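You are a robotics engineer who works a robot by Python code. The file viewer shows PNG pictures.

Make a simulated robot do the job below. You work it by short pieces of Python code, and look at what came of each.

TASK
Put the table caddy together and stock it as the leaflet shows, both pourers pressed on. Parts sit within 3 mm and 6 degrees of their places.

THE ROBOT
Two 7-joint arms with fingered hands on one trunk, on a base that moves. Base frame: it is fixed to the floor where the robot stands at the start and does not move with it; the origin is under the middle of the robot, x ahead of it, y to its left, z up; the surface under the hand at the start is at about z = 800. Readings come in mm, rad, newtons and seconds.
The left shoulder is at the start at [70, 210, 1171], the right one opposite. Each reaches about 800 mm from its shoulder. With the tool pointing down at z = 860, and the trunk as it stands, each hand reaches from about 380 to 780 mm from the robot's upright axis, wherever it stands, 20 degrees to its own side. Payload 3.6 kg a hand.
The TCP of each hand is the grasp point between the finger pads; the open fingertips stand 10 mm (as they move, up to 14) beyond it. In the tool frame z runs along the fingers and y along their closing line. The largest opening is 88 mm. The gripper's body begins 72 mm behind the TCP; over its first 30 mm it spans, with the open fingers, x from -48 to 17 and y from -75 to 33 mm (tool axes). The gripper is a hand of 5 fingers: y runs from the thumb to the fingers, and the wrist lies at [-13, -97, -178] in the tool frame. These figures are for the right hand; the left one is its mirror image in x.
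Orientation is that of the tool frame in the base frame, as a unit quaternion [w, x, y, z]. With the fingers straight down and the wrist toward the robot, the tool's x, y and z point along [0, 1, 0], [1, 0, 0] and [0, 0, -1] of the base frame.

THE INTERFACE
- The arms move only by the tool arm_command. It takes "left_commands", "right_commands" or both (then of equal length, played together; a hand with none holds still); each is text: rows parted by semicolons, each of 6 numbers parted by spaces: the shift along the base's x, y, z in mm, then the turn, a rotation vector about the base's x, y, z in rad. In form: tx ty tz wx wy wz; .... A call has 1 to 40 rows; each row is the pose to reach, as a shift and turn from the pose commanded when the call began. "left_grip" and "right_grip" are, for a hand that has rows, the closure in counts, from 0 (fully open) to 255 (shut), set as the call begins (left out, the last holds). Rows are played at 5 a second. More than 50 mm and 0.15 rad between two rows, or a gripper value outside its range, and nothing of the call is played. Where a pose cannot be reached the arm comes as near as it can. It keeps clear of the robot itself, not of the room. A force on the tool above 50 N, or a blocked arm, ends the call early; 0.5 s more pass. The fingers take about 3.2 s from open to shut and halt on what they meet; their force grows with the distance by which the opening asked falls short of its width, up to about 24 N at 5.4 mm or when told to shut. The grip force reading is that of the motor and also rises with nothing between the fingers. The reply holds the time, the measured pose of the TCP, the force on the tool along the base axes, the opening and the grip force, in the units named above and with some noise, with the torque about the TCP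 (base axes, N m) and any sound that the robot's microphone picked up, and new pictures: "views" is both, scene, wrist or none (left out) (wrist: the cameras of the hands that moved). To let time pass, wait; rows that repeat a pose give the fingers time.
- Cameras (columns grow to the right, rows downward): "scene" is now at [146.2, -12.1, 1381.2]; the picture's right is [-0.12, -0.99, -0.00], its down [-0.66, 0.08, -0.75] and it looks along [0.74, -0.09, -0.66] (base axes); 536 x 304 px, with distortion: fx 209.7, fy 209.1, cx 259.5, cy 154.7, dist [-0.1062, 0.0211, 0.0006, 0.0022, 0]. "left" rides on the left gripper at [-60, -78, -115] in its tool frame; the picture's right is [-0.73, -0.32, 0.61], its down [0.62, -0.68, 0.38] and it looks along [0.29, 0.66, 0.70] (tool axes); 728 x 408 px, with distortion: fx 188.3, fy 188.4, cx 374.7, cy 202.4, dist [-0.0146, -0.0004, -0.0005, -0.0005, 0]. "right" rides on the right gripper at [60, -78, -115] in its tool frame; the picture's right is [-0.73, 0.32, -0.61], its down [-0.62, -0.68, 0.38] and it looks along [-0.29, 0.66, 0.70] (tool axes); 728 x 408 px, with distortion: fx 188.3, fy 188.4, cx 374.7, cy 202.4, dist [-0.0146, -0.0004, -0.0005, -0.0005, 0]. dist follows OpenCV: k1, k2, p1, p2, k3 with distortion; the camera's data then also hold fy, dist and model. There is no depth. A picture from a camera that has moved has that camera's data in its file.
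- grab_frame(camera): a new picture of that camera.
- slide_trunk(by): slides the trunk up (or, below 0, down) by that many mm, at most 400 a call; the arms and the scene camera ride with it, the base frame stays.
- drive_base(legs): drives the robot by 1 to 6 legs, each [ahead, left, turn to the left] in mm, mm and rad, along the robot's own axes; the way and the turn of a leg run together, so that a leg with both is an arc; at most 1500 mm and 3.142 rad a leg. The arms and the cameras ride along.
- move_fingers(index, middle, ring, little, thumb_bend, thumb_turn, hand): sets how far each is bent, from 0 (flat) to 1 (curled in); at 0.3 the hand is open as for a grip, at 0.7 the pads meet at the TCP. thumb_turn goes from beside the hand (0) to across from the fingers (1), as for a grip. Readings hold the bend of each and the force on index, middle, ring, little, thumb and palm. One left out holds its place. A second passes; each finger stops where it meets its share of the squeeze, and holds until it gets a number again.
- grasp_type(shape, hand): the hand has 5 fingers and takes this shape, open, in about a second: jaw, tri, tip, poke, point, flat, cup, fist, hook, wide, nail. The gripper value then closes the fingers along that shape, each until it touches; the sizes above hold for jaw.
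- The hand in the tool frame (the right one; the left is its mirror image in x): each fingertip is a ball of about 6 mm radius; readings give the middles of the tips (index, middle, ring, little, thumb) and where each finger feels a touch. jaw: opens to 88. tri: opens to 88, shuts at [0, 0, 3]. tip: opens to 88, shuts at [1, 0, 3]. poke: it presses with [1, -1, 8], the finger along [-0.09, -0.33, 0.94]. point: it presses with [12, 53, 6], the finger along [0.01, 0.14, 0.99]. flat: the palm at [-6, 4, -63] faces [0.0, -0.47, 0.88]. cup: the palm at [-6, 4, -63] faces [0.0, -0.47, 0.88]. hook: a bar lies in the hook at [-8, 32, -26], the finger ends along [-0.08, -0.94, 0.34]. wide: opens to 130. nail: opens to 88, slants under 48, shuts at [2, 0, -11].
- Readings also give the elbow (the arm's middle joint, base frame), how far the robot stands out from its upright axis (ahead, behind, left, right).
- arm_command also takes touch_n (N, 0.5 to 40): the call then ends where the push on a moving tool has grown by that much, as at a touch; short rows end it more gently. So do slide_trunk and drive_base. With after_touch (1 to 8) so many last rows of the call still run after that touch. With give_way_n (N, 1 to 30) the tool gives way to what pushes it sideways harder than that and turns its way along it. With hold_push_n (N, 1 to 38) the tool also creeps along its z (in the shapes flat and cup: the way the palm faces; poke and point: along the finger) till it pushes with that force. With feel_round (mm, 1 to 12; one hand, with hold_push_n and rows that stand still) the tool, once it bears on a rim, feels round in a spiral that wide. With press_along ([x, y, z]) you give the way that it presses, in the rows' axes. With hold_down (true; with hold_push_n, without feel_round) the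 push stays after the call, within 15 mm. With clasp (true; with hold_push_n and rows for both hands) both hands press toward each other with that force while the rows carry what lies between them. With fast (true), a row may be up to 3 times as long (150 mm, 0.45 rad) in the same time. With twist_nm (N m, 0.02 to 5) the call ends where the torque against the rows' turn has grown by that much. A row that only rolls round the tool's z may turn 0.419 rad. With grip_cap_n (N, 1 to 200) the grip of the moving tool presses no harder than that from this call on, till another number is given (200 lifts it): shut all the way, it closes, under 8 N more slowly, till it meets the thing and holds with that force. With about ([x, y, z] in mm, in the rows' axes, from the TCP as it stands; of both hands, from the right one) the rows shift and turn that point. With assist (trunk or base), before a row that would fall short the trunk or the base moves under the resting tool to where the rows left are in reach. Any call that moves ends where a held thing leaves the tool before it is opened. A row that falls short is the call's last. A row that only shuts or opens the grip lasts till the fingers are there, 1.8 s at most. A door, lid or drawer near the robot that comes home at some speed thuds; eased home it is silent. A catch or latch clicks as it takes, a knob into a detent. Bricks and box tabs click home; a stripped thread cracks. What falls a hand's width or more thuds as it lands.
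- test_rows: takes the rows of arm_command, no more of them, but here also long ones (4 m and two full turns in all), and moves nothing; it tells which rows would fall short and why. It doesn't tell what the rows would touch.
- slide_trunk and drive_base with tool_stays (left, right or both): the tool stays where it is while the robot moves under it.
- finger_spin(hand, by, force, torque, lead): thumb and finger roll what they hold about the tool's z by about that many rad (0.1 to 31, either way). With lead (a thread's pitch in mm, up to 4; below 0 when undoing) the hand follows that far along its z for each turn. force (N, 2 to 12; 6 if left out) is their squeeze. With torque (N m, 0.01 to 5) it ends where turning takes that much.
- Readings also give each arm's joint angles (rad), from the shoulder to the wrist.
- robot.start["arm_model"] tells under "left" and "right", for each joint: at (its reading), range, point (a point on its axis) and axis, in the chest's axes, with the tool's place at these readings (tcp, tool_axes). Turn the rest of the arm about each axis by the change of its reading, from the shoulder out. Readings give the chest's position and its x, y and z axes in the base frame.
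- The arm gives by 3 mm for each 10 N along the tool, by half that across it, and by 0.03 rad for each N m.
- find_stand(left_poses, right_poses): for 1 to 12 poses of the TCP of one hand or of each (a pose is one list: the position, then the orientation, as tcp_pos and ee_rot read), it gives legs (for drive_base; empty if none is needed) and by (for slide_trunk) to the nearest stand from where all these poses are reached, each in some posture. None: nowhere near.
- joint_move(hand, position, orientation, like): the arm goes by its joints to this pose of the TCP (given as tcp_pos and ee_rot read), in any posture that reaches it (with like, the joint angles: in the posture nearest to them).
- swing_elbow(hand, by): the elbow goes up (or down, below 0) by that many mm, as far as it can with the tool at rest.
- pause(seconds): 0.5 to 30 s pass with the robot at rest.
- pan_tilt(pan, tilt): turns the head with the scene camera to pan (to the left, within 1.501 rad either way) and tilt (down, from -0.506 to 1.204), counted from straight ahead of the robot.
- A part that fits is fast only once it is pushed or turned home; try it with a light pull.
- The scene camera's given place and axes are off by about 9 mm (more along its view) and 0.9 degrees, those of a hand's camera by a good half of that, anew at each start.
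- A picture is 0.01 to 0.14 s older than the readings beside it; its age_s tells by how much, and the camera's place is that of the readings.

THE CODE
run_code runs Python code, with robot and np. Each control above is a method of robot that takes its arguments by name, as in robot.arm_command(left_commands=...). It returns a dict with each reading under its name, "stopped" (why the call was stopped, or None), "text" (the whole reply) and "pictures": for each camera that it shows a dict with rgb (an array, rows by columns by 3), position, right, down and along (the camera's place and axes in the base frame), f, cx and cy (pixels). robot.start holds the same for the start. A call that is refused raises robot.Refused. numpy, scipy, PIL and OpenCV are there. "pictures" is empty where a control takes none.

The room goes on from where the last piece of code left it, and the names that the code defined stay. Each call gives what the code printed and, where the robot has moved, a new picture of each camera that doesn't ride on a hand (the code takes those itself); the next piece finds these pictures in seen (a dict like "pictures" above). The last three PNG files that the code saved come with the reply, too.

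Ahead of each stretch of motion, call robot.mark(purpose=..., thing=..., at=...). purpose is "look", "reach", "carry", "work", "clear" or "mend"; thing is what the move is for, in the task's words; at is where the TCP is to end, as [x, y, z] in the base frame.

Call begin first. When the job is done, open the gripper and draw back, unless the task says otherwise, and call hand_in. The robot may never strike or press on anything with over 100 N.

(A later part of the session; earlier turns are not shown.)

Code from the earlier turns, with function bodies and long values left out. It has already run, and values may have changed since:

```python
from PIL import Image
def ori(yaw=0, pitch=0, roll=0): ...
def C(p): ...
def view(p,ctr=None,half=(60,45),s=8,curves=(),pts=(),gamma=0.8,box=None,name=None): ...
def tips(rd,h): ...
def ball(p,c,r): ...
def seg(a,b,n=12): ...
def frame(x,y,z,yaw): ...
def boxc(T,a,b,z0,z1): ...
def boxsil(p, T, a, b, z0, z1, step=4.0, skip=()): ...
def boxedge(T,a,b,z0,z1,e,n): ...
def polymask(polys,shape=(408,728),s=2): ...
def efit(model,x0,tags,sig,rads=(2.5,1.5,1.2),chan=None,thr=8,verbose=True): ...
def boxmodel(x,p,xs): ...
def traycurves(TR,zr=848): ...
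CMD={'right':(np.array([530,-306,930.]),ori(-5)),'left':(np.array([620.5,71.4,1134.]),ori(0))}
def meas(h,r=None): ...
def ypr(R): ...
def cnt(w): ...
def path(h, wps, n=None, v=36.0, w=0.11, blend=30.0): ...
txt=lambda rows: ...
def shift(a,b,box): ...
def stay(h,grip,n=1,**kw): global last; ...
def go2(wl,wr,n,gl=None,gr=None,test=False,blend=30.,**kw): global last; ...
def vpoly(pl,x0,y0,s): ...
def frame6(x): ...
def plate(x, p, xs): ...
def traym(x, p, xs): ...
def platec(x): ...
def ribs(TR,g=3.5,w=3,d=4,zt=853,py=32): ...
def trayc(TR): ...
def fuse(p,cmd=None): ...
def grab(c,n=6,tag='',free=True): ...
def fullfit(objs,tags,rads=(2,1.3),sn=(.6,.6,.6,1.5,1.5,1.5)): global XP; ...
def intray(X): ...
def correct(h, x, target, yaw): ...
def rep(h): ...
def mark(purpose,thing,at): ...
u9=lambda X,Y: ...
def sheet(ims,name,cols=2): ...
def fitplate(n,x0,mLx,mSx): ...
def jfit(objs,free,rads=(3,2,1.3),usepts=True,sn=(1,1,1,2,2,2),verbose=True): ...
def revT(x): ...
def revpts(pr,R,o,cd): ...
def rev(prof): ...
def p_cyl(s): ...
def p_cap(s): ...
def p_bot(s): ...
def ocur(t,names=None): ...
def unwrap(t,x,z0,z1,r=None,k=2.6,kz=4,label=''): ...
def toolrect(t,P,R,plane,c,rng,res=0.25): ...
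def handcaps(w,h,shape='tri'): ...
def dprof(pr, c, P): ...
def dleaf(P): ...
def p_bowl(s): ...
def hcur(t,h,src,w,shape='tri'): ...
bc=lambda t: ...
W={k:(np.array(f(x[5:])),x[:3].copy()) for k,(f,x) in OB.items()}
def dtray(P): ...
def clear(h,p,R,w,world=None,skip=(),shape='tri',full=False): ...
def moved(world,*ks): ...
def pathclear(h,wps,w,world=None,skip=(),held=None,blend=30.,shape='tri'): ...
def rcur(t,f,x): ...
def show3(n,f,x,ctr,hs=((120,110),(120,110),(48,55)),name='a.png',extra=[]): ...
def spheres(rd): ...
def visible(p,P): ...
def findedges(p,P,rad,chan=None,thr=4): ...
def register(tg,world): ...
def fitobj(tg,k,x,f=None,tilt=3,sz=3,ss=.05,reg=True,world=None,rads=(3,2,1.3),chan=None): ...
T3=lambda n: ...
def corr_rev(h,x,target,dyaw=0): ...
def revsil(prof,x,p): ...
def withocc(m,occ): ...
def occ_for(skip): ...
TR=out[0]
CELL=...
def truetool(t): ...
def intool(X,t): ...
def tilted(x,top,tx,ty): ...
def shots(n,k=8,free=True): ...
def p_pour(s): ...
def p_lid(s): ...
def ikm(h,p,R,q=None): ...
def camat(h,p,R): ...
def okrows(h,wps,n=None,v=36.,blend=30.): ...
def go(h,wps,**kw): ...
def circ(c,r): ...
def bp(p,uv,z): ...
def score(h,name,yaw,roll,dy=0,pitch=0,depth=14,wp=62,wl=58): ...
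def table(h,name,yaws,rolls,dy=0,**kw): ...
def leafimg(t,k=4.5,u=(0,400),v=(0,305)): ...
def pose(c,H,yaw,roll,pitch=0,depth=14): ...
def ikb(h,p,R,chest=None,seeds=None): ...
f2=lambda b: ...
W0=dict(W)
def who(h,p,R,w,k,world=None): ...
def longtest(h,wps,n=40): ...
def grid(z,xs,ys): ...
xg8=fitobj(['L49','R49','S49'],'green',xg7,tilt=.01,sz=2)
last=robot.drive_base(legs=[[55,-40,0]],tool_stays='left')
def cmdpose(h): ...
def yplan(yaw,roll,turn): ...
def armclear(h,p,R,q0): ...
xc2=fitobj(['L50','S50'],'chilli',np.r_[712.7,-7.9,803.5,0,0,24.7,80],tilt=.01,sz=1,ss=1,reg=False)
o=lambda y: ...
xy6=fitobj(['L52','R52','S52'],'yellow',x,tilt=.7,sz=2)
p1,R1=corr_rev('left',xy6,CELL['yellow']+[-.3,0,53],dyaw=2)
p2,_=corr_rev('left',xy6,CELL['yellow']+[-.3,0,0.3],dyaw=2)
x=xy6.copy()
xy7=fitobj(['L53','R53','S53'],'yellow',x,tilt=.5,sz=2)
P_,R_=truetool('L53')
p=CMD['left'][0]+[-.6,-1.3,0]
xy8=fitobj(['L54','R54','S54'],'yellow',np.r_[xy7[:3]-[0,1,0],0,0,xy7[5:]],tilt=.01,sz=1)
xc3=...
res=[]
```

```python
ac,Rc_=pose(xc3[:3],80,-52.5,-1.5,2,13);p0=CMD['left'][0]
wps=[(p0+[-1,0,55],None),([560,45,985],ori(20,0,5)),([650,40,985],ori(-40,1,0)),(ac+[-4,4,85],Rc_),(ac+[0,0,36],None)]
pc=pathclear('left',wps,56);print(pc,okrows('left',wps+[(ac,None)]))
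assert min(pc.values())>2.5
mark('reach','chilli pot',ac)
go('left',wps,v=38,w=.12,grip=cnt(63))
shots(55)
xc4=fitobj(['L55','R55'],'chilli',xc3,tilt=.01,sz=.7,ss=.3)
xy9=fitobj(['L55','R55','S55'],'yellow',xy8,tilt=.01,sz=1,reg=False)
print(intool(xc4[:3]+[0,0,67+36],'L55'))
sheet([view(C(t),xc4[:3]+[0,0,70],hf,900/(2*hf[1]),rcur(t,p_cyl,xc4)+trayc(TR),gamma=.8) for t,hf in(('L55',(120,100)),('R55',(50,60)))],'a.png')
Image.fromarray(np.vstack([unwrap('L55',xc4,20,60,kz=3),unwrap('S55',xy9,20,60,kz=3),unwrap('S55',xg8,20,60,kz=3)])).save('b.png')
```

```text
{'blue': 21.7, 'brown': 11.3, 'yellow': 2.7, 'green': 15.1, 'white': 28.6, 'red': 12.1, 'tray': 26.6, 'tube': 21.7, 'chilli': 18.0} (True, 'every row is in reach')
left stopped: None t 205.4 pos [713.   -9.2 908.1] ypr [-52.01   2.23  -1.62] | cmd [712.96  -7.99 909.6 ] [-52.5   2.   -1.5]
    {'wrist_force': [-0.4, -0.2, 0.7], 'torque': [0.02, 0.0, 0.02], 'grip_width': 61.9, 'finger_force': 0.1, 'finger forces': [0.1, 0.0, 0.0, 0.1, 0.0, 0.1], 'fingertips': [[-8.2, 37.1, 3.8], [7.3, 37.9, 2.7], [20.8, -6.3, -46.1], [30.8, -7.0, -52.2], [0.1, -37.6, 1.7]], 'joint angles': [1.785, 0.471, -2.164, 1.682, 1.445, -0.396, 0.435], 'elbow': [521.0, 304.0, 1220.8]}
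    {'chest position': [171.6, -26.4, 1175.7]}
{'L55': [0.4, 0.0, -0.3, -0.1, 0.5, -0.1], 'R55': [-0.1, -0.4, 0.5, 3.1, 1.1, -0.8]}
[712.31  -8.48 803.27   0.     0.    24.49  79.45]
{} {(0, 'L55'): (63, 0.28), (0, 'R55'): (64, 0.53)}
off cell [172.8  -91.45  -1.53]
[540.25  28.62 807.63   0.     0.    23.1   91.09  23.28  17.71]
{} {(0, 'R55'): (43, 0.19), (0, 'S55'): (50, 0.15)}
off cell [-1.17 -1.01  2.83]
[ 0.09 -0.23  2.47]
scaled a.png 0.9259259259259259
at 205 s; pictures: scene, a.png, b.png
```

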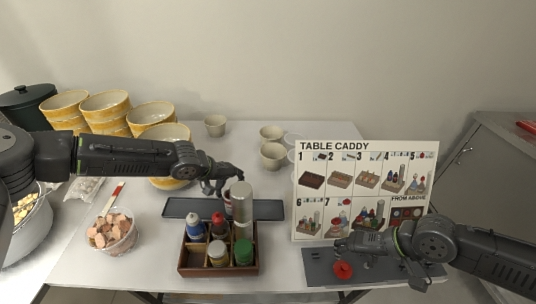

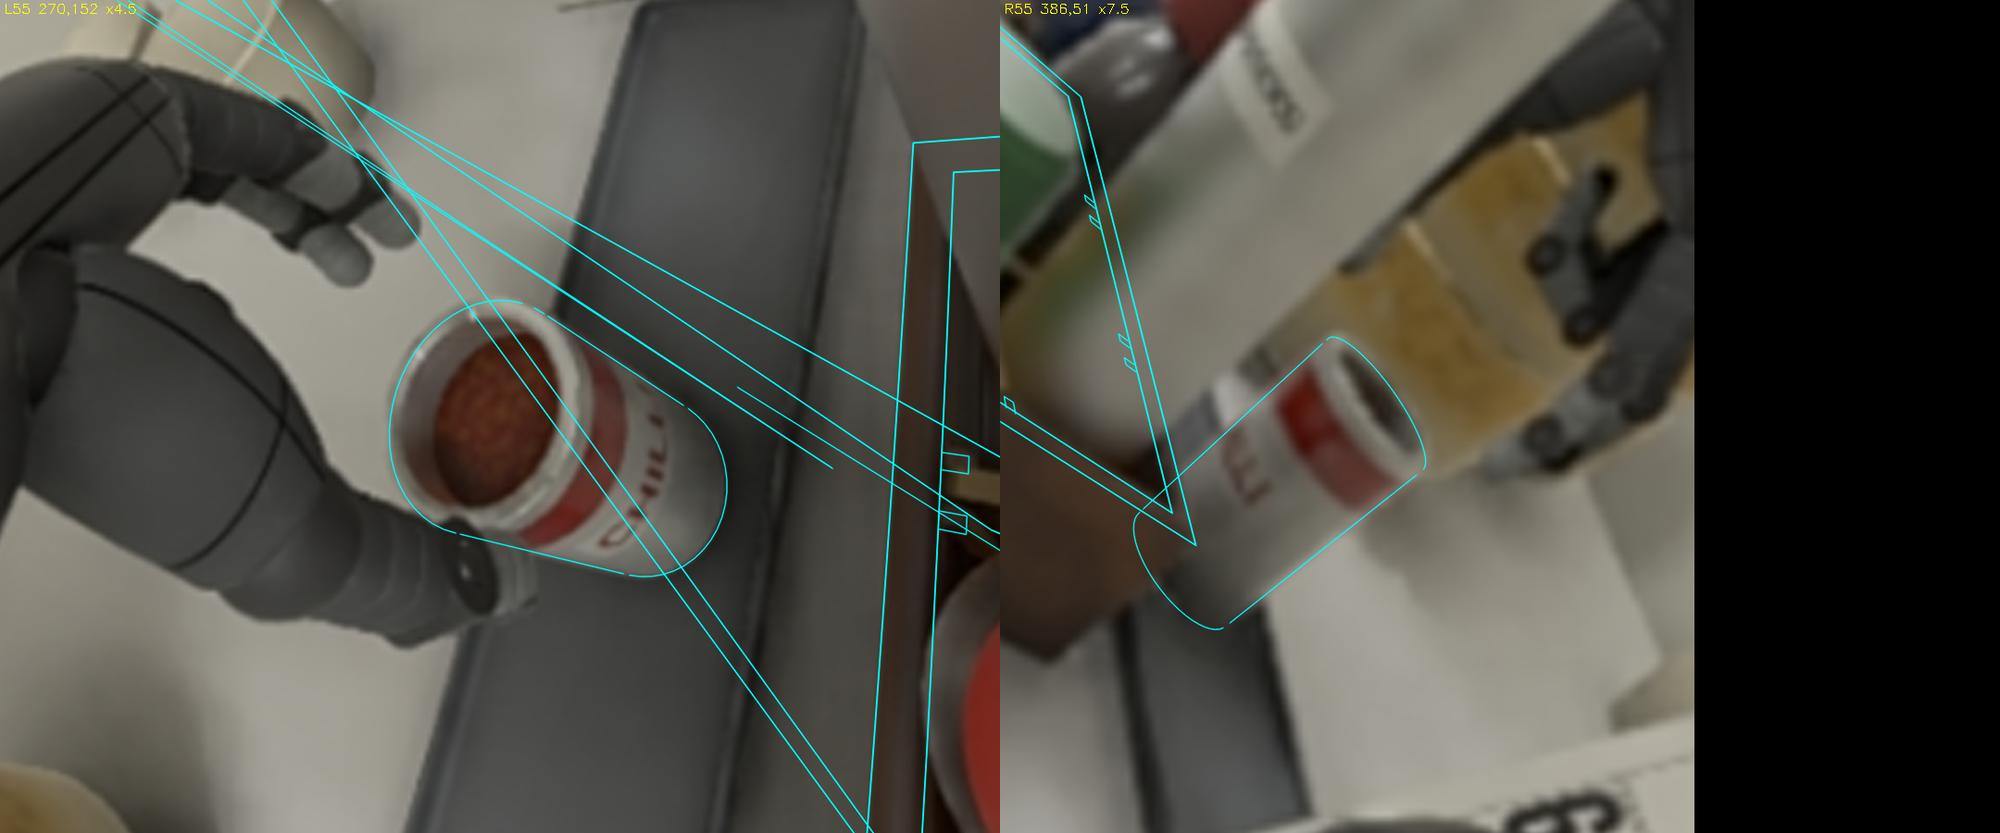

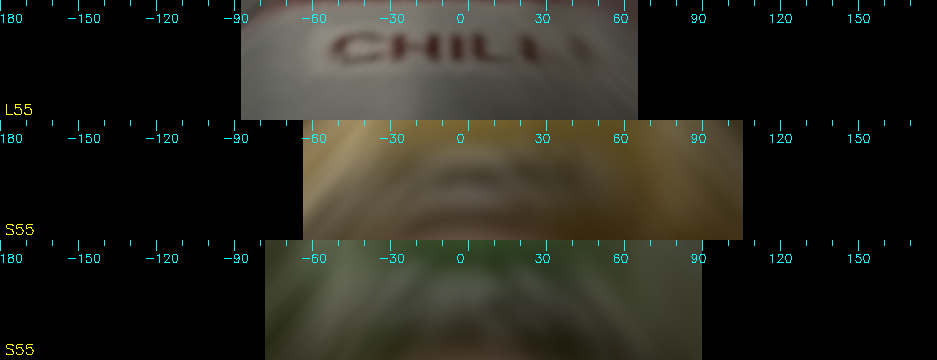

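```python
go('left',[(ac,None)],n=6,touch_n=4)
assert not last['stopped']
stay('left',255,grip_cap_n=16)
shots(56)
xc5=fitobj(['L56','R56'],'chilli',xc4,tilt=1.5,sz=.7)
W['chilli']=(W['chilli'][0],xc5[:3].copy())
R_,o_=revT(xc5);print(intool(o_,'L56'),intool(o_+R_[:,2]*67,'L56'))
sheet([view(C(t),xc4[:3]+[0,0,60],hf,800/(2*hf[1]),rcur(t,p_cyl,xc5),gamma=.8) for t,hf in(('L56',(100,80)),('R56',(50,50)))],'a.png')
Image.fromarray(np.vstack([unwrap('L56',xc5,20,60,kz=3),unwrap('R56',xc5,20,60,kz=3)])).save('b.png')
xq=xc5.copy();xq[3:5]*=.5
pt,Rt=corr_rev('left',xq,CELL['chilli']+[0,0,60],dyaw=3.5);p0=CMD['left'][0]
wps=[(p0+[0,0,35],None),([705,110,935],None),([625,178,945],Rt),([545,150,945],None),(pt+[-8,12,3],None),(pt,None)]
print(pt,ypr(Rt),pathclear('left',wps,44,held='chilli',blend=45),okrows('left',wps,v=26,blend=45))
```

```text
left stopped: None t 207.5 pos [713.5  -8.3 872.9] ypr [-52.01   2.23  -1.62] | cmd [712.96  -7.99 873.6 ] [-52.5   2.   -1.5]
    {'wrist_force': [-1.0, 0.2, 1.6], 'torque': [-0.06, -0.03, -0.03], 'grip_width': 61.9, 'finger_force': 0.0, 'finger forces': [0.0, 0.1, 0.0, 0.1, 0.0, 0.0], 'fingertips': [[-8.2, 37.1, 3.8], [7.3, 37.9, 2.7], [20.8, -6.3, -46.1], [30.8, -7.0, -52.2], [0.1, -37.6, 1.7]], 'joint angles': [1.702, 0.452, -2.173, 1.637, 1.342, -0.36, 0.487], 'elbow': [527.7, 298.0, 1195.8]}
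    {'chest position': [171.6, -26.4, 1175.7]}
left stopped: None t 209.4 pos [713.5  -8.4 872.4] ypr [-52.01   2.23  -1.62] | cmd [712.96  -7.99 873.6 ] [-52.5   2.   -1.5]
    {'wrist_force': [-1.2, 0.4, 0.2], 'mean force': [0.07, 0.15, -0.05], 'torque': [-0.02, -0.02, 0.04], 'grip_width': 40.2, 'finger_force': 15.9, 'finger forces': [7.7, 8.1, 0.1, 0.0, 15.6, 0.0], 'fingertips': [[-8.0, 27.0, 3.4], [7.1, 26.5, 3.2], [21.3, -5.2, -52.2], [29.9, -7.6, -56.3], [0.7, -27.6, 2.5]], 'touch': [[-7.6, 24.1, 2.5], [5.4, 23.9, 3.5], None, None, [0.3, -24.7, 2.3]], 'joint angles': [1.7, 0.452, -2.173, 1.635, 1.34, -0.36, 0.489], 'elbow': [527.7, 298.0, 1195.8]}
    {'chest position': [171.7, -26.4, 1175.7]}
{'L56': [0.5, 0.0, -0.3, -0.4, 0.1, -0.7], 'R56': [-0.0, -0.3, 0.2, 3.0, 1.3, -1.0]}
[712.61  -8.21 804.53   0.64   0.24  24.52  79.45]
{} {(0, 'L56'): (60, 0.19), (0, 'R56'): (56, 0.35)}
off cell [173.09 -91.16  -0.27]
[ 1.71 -2.84 67.74] [-0.34  0.43  0.85]
[545.45  93.76 933.86] [-49.     2.32  -1.6 ] {'tube': 21.7, 'red': 29.1, 'held-tray': 10.2, 'held-blue': 16.0, 'white': 21.9, 'held-yellow': 16.7, 'blue': 27.6, 'held-white': 26.5} (True, 'every row is in reach')
at 209 s; pictures: scene, a.png, b.png
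```

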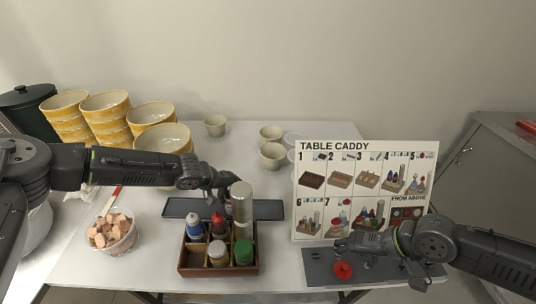

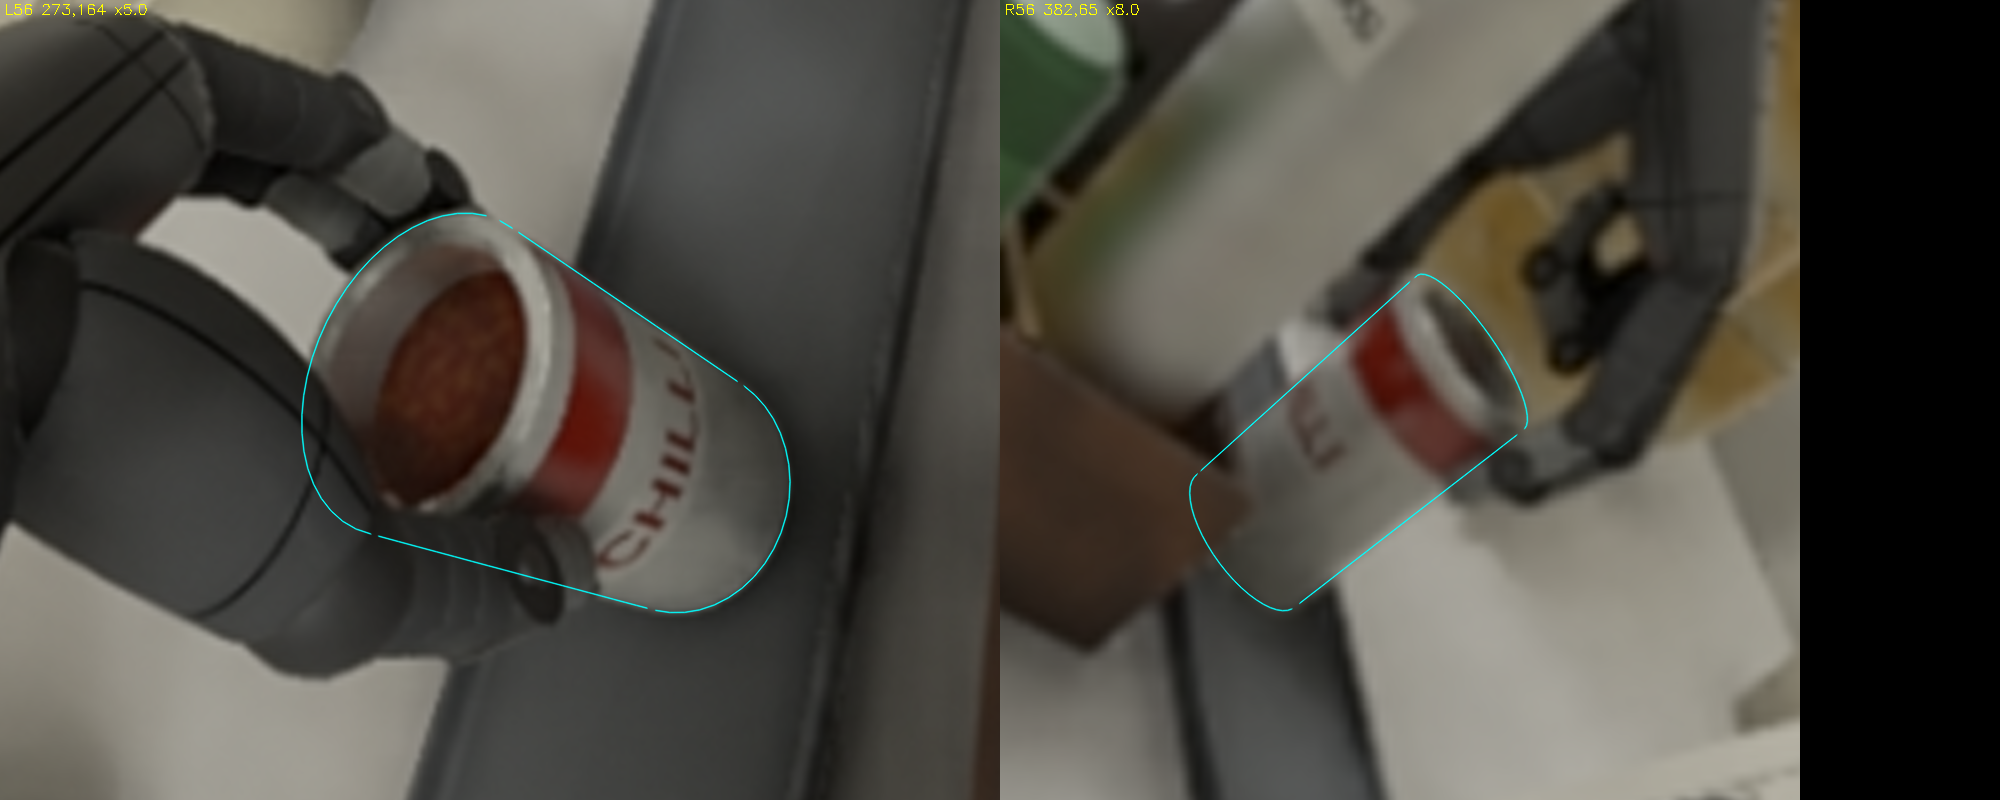

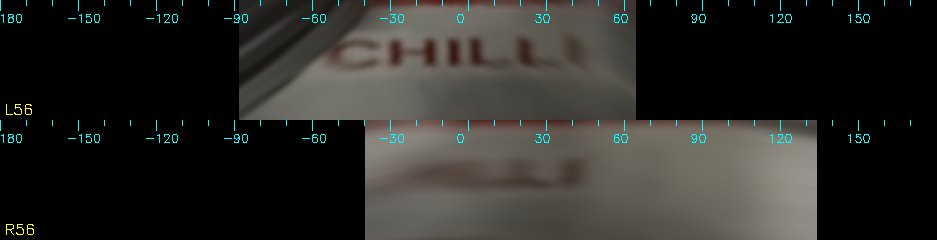

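```python
mark('carry','chilli pot',pt-[0,0,57])
go('left',wps,v=26,blend=45)
shots(57)
x=xc5.copy();x[:3]=CELL['chilli']+[0,0,60];x[3:5]=0
xc6=fitobj(['L57','R57','S57'],'chilli',x,tilt=1.2,sz=2,rads=(4,3,2,1.3))
W['chilli']=(W['chilli'][0],xc6[:3].copy())
R_,o_=revT(xc6);print(intool(o_,'L57'),intool(o_+R_[:,2]*67,'L57'))
show3(57,p_cyl,xc6,CELL['chilli']+[0,0,85],hs=((130,120),(60,60),(40,40)))
Image.fromarray(np.vstack([unwrap(t,xc6,20,60,kz=3) for t in('L57','R57')]+[unwrap('L57',xy9,20,60,kz=3),unwrap('L57',xg8,20,60,kz=3)])).save('b.png')
```

```text
left stopped: None t 213.8 pos [544.5  94.2 931.4] ypr [-48.75   2.52  -1.44] | cmd [545.45  93.76 933.86] [-49.     2.32  -1.6 ]
    {'wrist_force': [-0.4, 0.2, -1.8], 'torque': [-0.02, -0.02, 0.01], 'grip_width': 39.6, 'finger_force': 15.7, 'finger forces': [8.1, 8.1, 0.0, 0.0, 15.5, 0.0], 'fingertips': [[-8.0, 26.2, 3.0], [7.1, 26.5, 3.2], [21.3, -4.5, -54.5], [31.0, -4.9, -59.8], [-1.7, -29.4, 2.5]], 'touch': [[-6.8, 22.7, 2.9], [6.1, 24.4, 2.8], None, None, [-1.3, -24.9, 3.0]], 'joint angles': [1.74, 1.117, -2.065, 2.454, 0.894, -0.714, 0.764], 'elbow': [395.5, 449.3, 1194.0]}
    {'chest position': [172.6, -24.7, 1177.5]}
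{'L57': [0.3, 0.3, -0.8, -1.0, 1.0, 0.4], 'R57': [-0.1, -0.2, 0.2, 2.5, 1.5, -1.2], 'S57': [-0.2, -0.3, 0.0, -0.1, -1.5, -1.0]}
[543.94  94.04 864.28   0.17   0.76  24.58  79.46]
{} {(0, 'L57'): (61, 0.23), (0, 'R57'): (23, 0.4), (0, 'S57'): (51, 0.22)}
off cell [-1.4   0.82 59.48]
[ 1.01 -2.52 68.29] [-0.2   1.01  1.4 ]
at 214 s; pictures: scene, a.png, b.png
```

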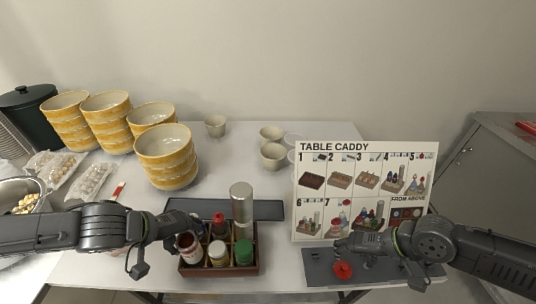

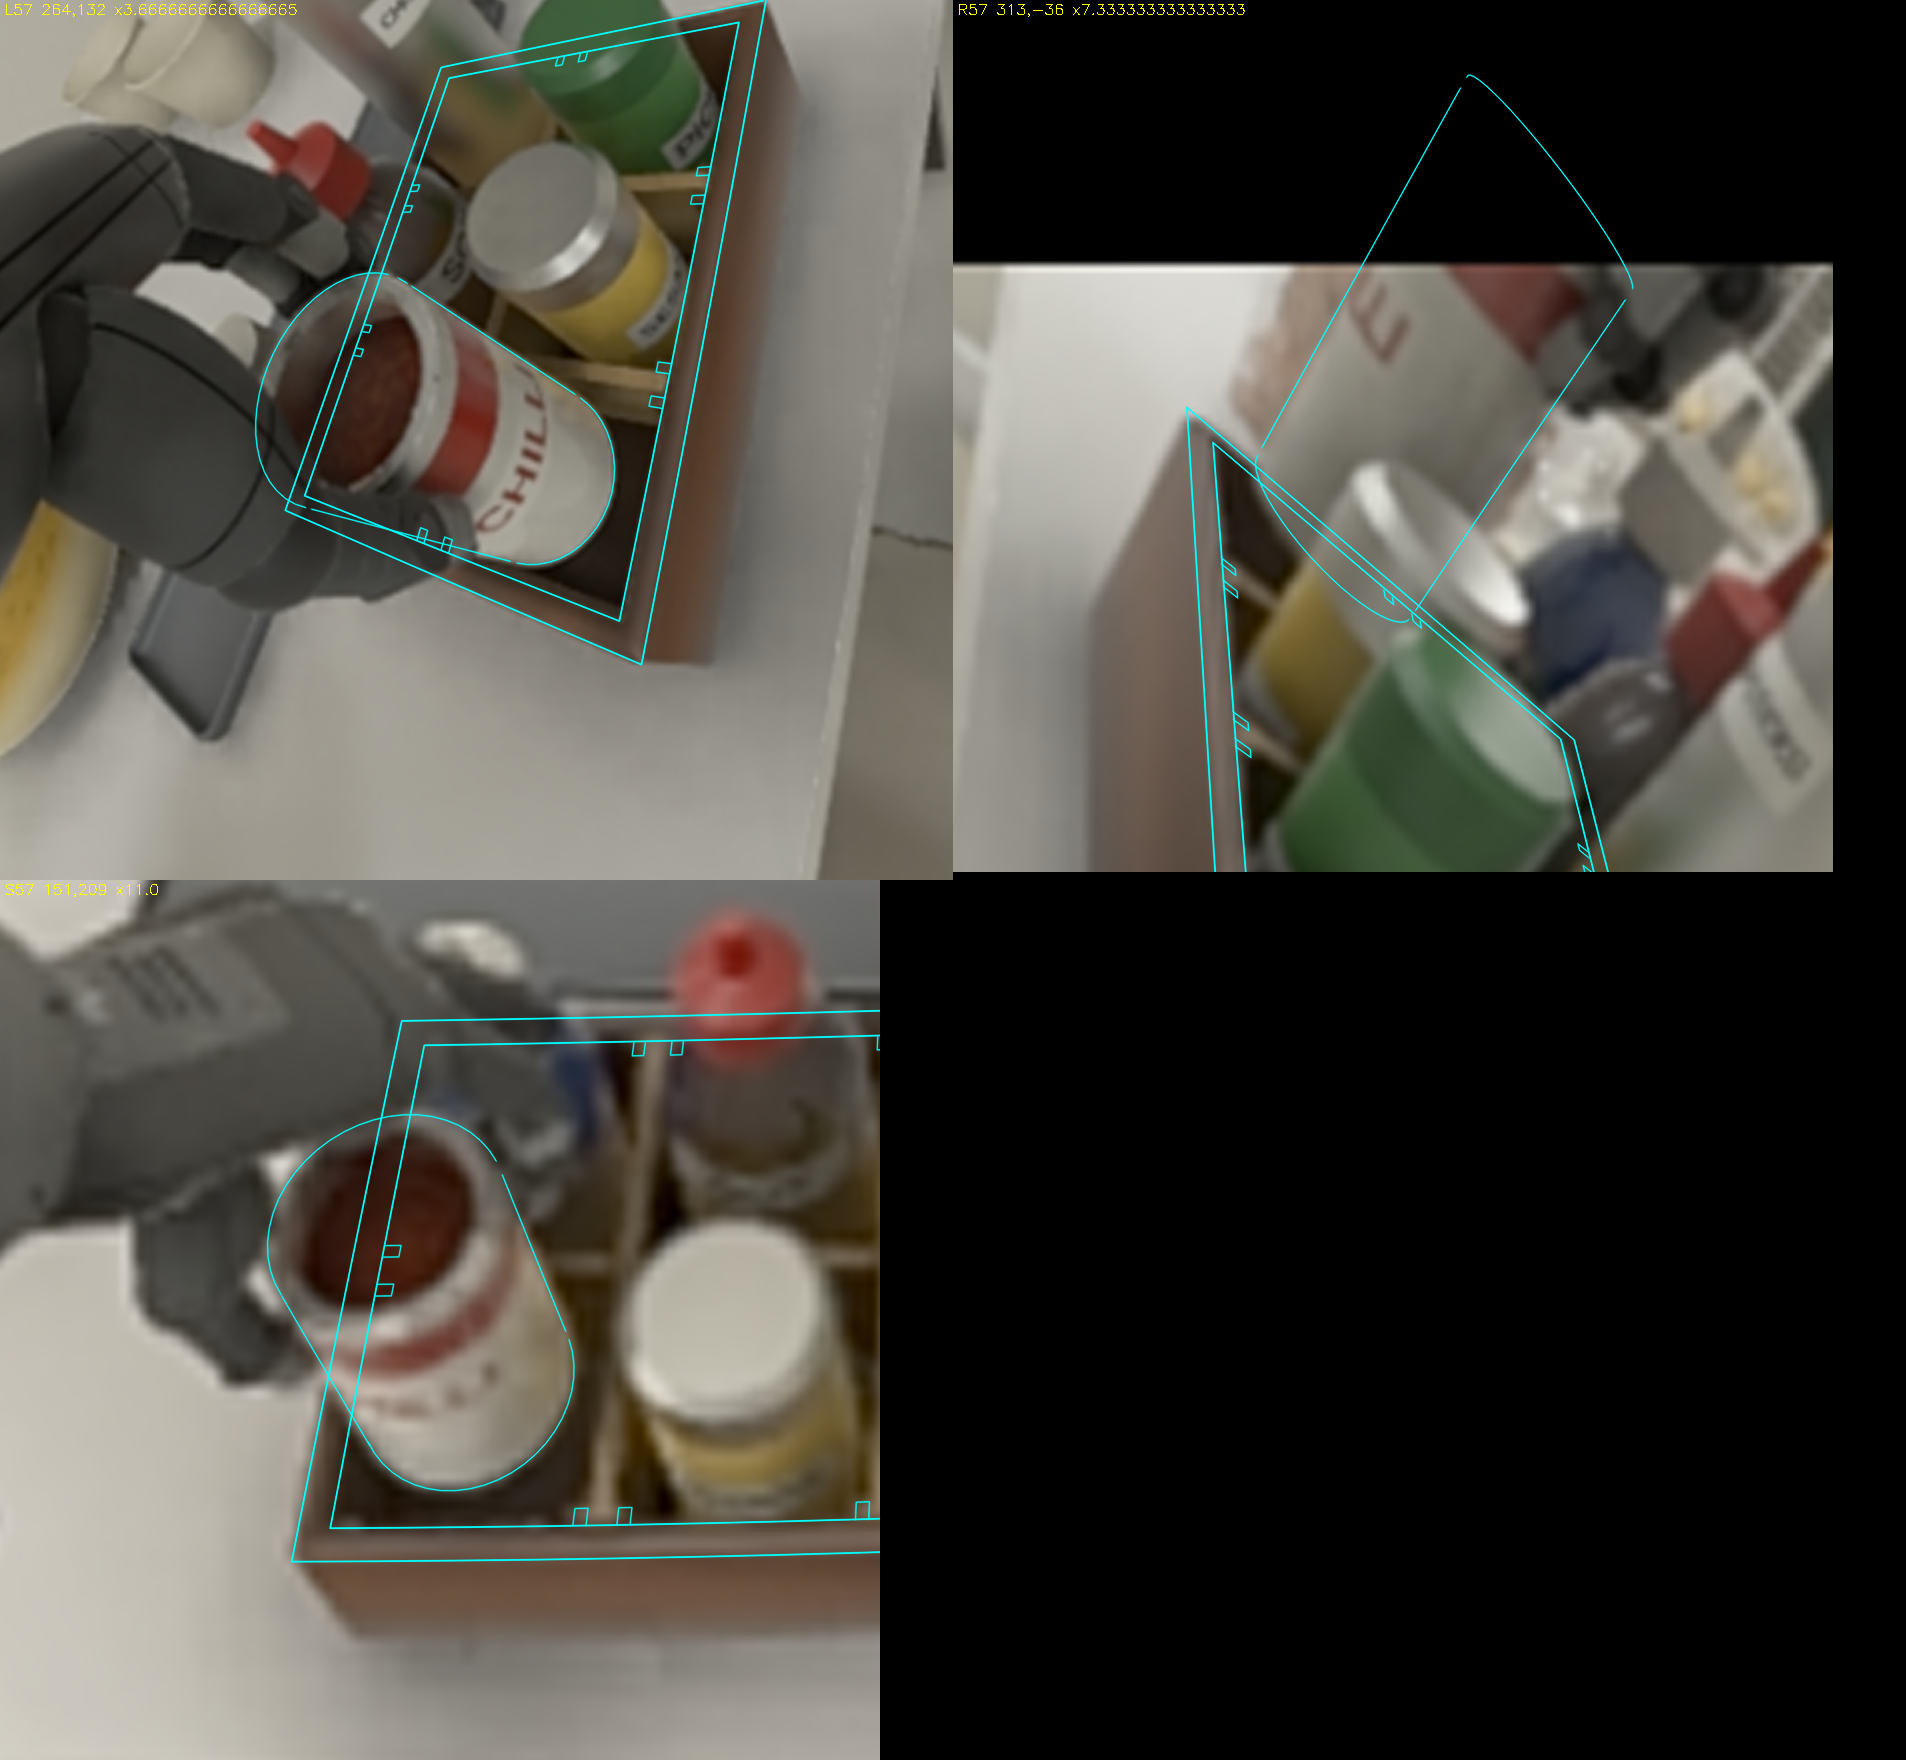

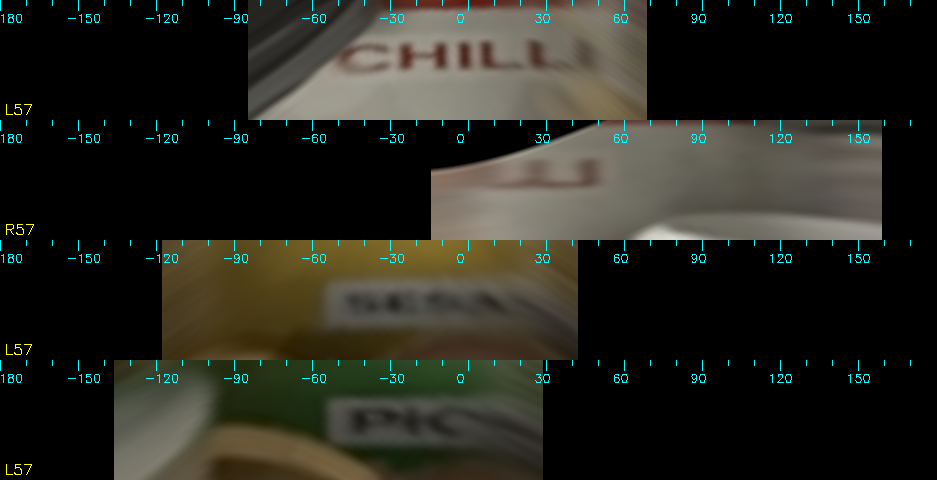

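```python
xq=xc6.copy();xq[3:5]*=.8
p1,R1=corr_rev('left',xq,CELL['chilli']+[-.2,0,53],dyaw=-.3);p2,_=corr_rev('left',xq,CELL['chilli']+[-.2,0,-0.5],dyaw=-.3)
print(p1,p2,ypr(R1),clear('left',p2+[0,0,3],R1,58,skip=('chilli',),full=True))
go('left',[(p1,R1),(p2,None)],n=12,blend=4,touch_n=4)
shots(58,free=False)
x=xc6.copy();x[:3]=CELL['chilli']+[0,0,2.5];x[3:5]=0
xc7=fitobj(['L58','S58'],'chilli',x,tilt=.3,sz=1)
W['chilli']=(W['chilli'][0],xc7[:3].copy())
P_,R_=truetool('L58');print('by hand',intray(P_+R_.apply([1.01,-2.52,68.29]))-intray(CELL['chilli']))
show3(58,p_cyl,xc7,CELL['chilli']+[0,0,65],hs=((130,120),(60,60),(40,40)))
```

```text
[545.86  93.02 927.4 ] [545.86  93.02 873.9 ] [-49.31   2.83  -1.23] {'blue': 8.7, 'brown': 20.2, 'yellow': 8.4, 'white': 10.2, 'tray': 12.1}
left stopped: stopped in row 12 (left hand): the force on the tool changed by as much as was asked; the commanded pose now lies on the row's line, as far along as the tool got t 217.3 pos [545.5  92.2 875.7] ypr [-48.6    2.85  -1.2 ] | cmd [545.86  93.02 875.69] [-49.31   2.83  -1.23]
    {'wrist_force': [0.5, 0.0, 0.1], 'torque': [0.03, 0.01, 0.03], 'grip_width': 39.5, 'finger_force': 16.1, 'finger forces': [8.3, 8.6, 0.0, 0.1, 15.8, 0.0], 'fingertips': [[-8.0, 26.2, 3.0], [7.1, 26.5, 3.2], [21.6, -3.5, -53.9], [31.0, -4.9, -59.8], [-1.7, -29.4, 2.5]], 'touch': [[-7.2, 23.2, 3.4], [5.8, 24.0, 2.4], None, None, [-1.1, -25.0, 2.2]], 'joint angles': [1.532, 1.077, -2.061, 2.375, 0.642, -0.663, 0.85], 'elbow': [407.8, 441.3, 1157.7]}
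    {'chest position': [172.6, -24.7, 1177.4]}
{'L58': [-0.2, 0.6, -0.9, 1.3, -0.1, 3.8], 'S58': [-0.2, -0.3, -0.1, -0.1, -1.7, -1.1]}
[546.69  92.37 808.33  -0.05  -0.04  24.58  79.46]
{} {(0, 'L58'): (25, 0.26), (0, 'S58'): (3, 0.08)}
off cell [ 1.45 -0.69  3.53]
by hand [ 0.67 -0.44  3.4 ]
at 217 s; pictures: scene, a.png
```

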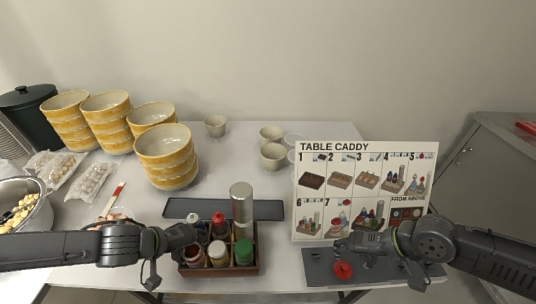

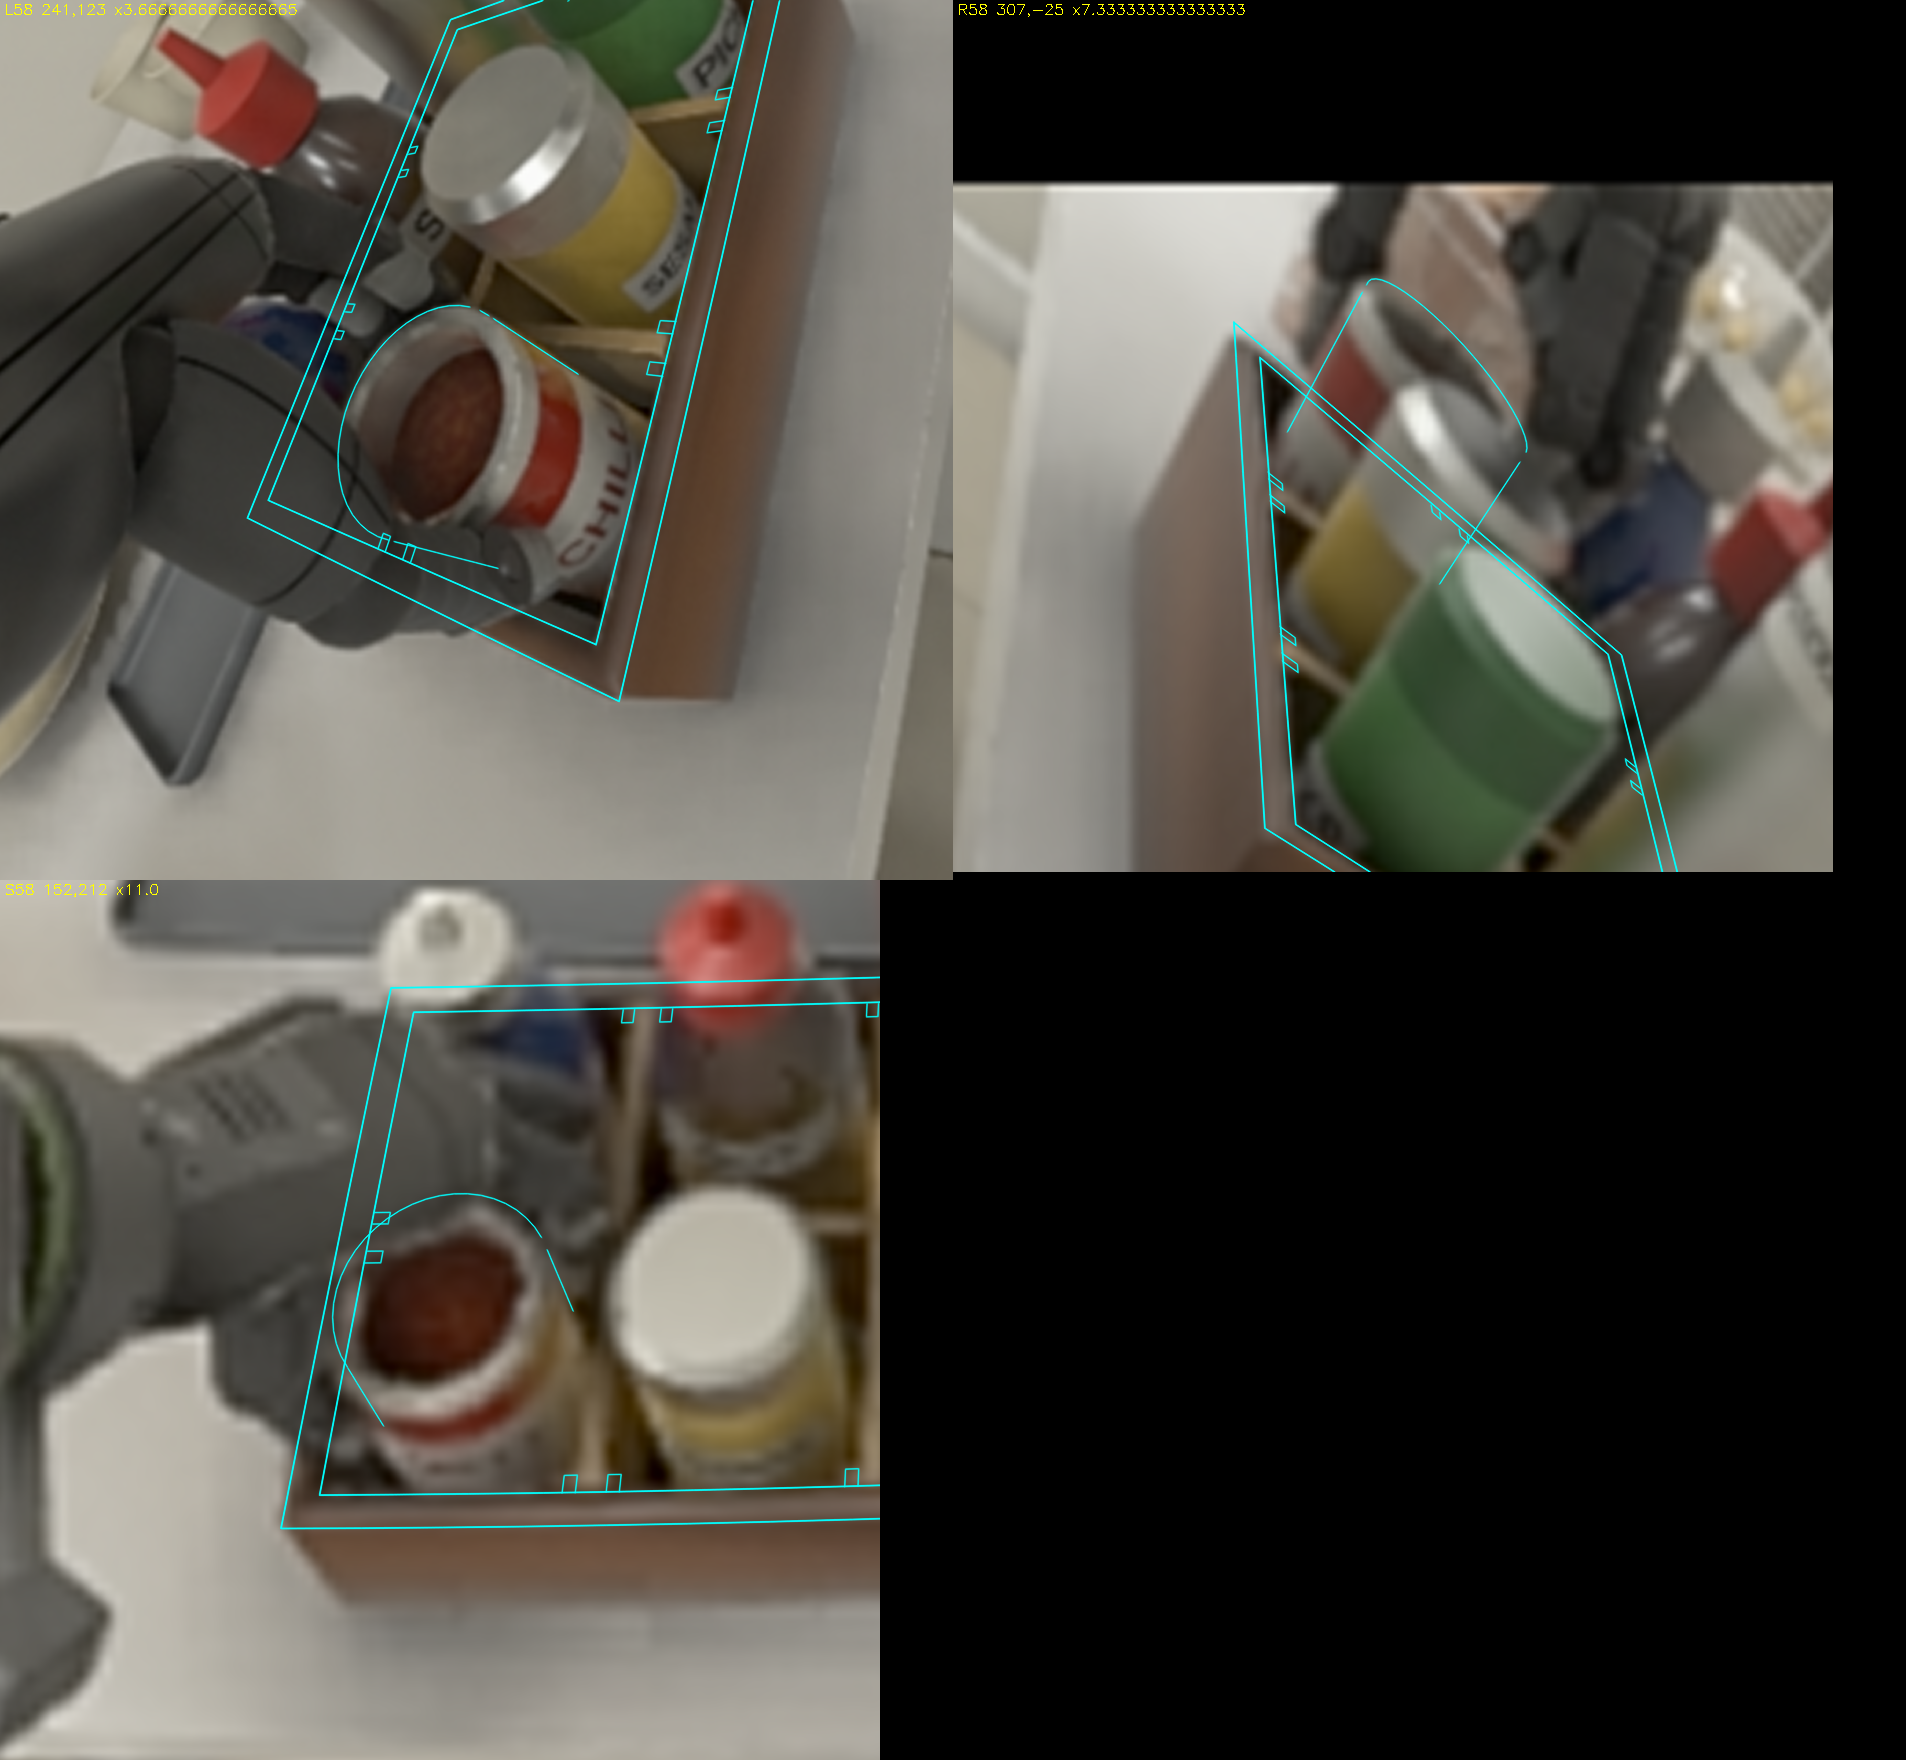

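```python
p=CMD['left'][0]+[-.6,.3,0]
mark('clear','chilli pot',p)
go('left',[(p,None)],n=1,hold=6,grip=cnt(60))
shots(59)
xc8=fitobj(['L59','S59','R59'],'chilli',np.r_[xc7[:3]-[.8,-.4,.3],0,0,xc7[5:]],tilt=.01,sz=.5)
W['chilli']=(W['chilli'][0],xc8[:3].copy())
def p_lid2(s): return [(s[0],0),(s[0],s[4]),(s[5],s[3]),(s[2],s[3]+3),(s[2],s[1])]
xl=np.array([481.,-292.5,814.,0,0,24.5,22,9.3,8,2,7.5])
xl=fitobj(['R59','R31','R32','R38','S59','S35'],'lid',xl,f=p_lid2,tilt=.01,sz=3,ss=1.5,reg=False,rads=(5,3,2,1.3))
sheet([view(C(t),xl[:3]+[0,0,8],hf,600/(2*hf[1]),cv,gamma=.6) for on in(0,1) for t,hf in(('R59',(32,32)),('R31',(38,38)),('R38',(48,48))) for cv in[rcur(t,p_lid2,xl) if on else []]],'a.png',3)
```

```text
left stopped: None t 219.7 pos [545.2  94.7 876. ] ypr [-48.71   2.86  -1.2 ] | cmd [545.26  93.32 875.69] [-49.31   2.83  -1.23]
    {'wrist_force': [0.2, 0.4, 0.7], 'mean force': [0.06, -0.23, -0.15], 'torque': [-0.02, 0.02, 0.02], 'grip_width': 59.4, 'finger_force': 0.0, 'finger forces': [0.1, 0.0, 0.1, 0.0, 0.0, 0.1], 'fingertips': [[-6.8, 35.5, 3.4], [6.8, 36.1, 2.9], [20.8, -6.0, -45.8], [30.3, -7.1, -51.8], [0.1, -36.6, 1.8]], 'joint angles': [1.531, 1.082, -2.063, 2.374, 0.641, -0.66, 0.848], 'elbow': [404.9, 442.3, 1156.6]}
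    {'chest position': [172.4, -24.8, 1177.5]}
{'L59': [-1.1, 0.8, -1.0, 0.1, -1.4, 2.4], 'S59': [-0.2, -0.5, -0.2, -0.1, -1.6, -0.8], 'R59': [-0.1, -0.3, 0.3, 2.5, 1.5, -1.3]}
[546.98  92.69 807.86  -0.     0.    24.59  79.46]
{} {(0, 'L59'): (25, 0.2), (0, 'S59'): (21, 0.27), (0, 'R59'): (21, 0.27)}
off cell [ 1.71 -0.35  3.06]
[ 481.76 -295.01  812.81    0.     -0.     24.7    21.69    8.74    8.
    2.45    7.5 ]
{} {(0, 'R59'): (13, 0.58), (0, 'R31'): (66, 0.12), (0, 'R32'): (67, 0.25), (0, 'R38'): (68, 0.66), (0, 'S59'): (52, 0.7), (0, 'S35'): (54, 0.41)}
at 220 s; pictures: scene, a.png
```

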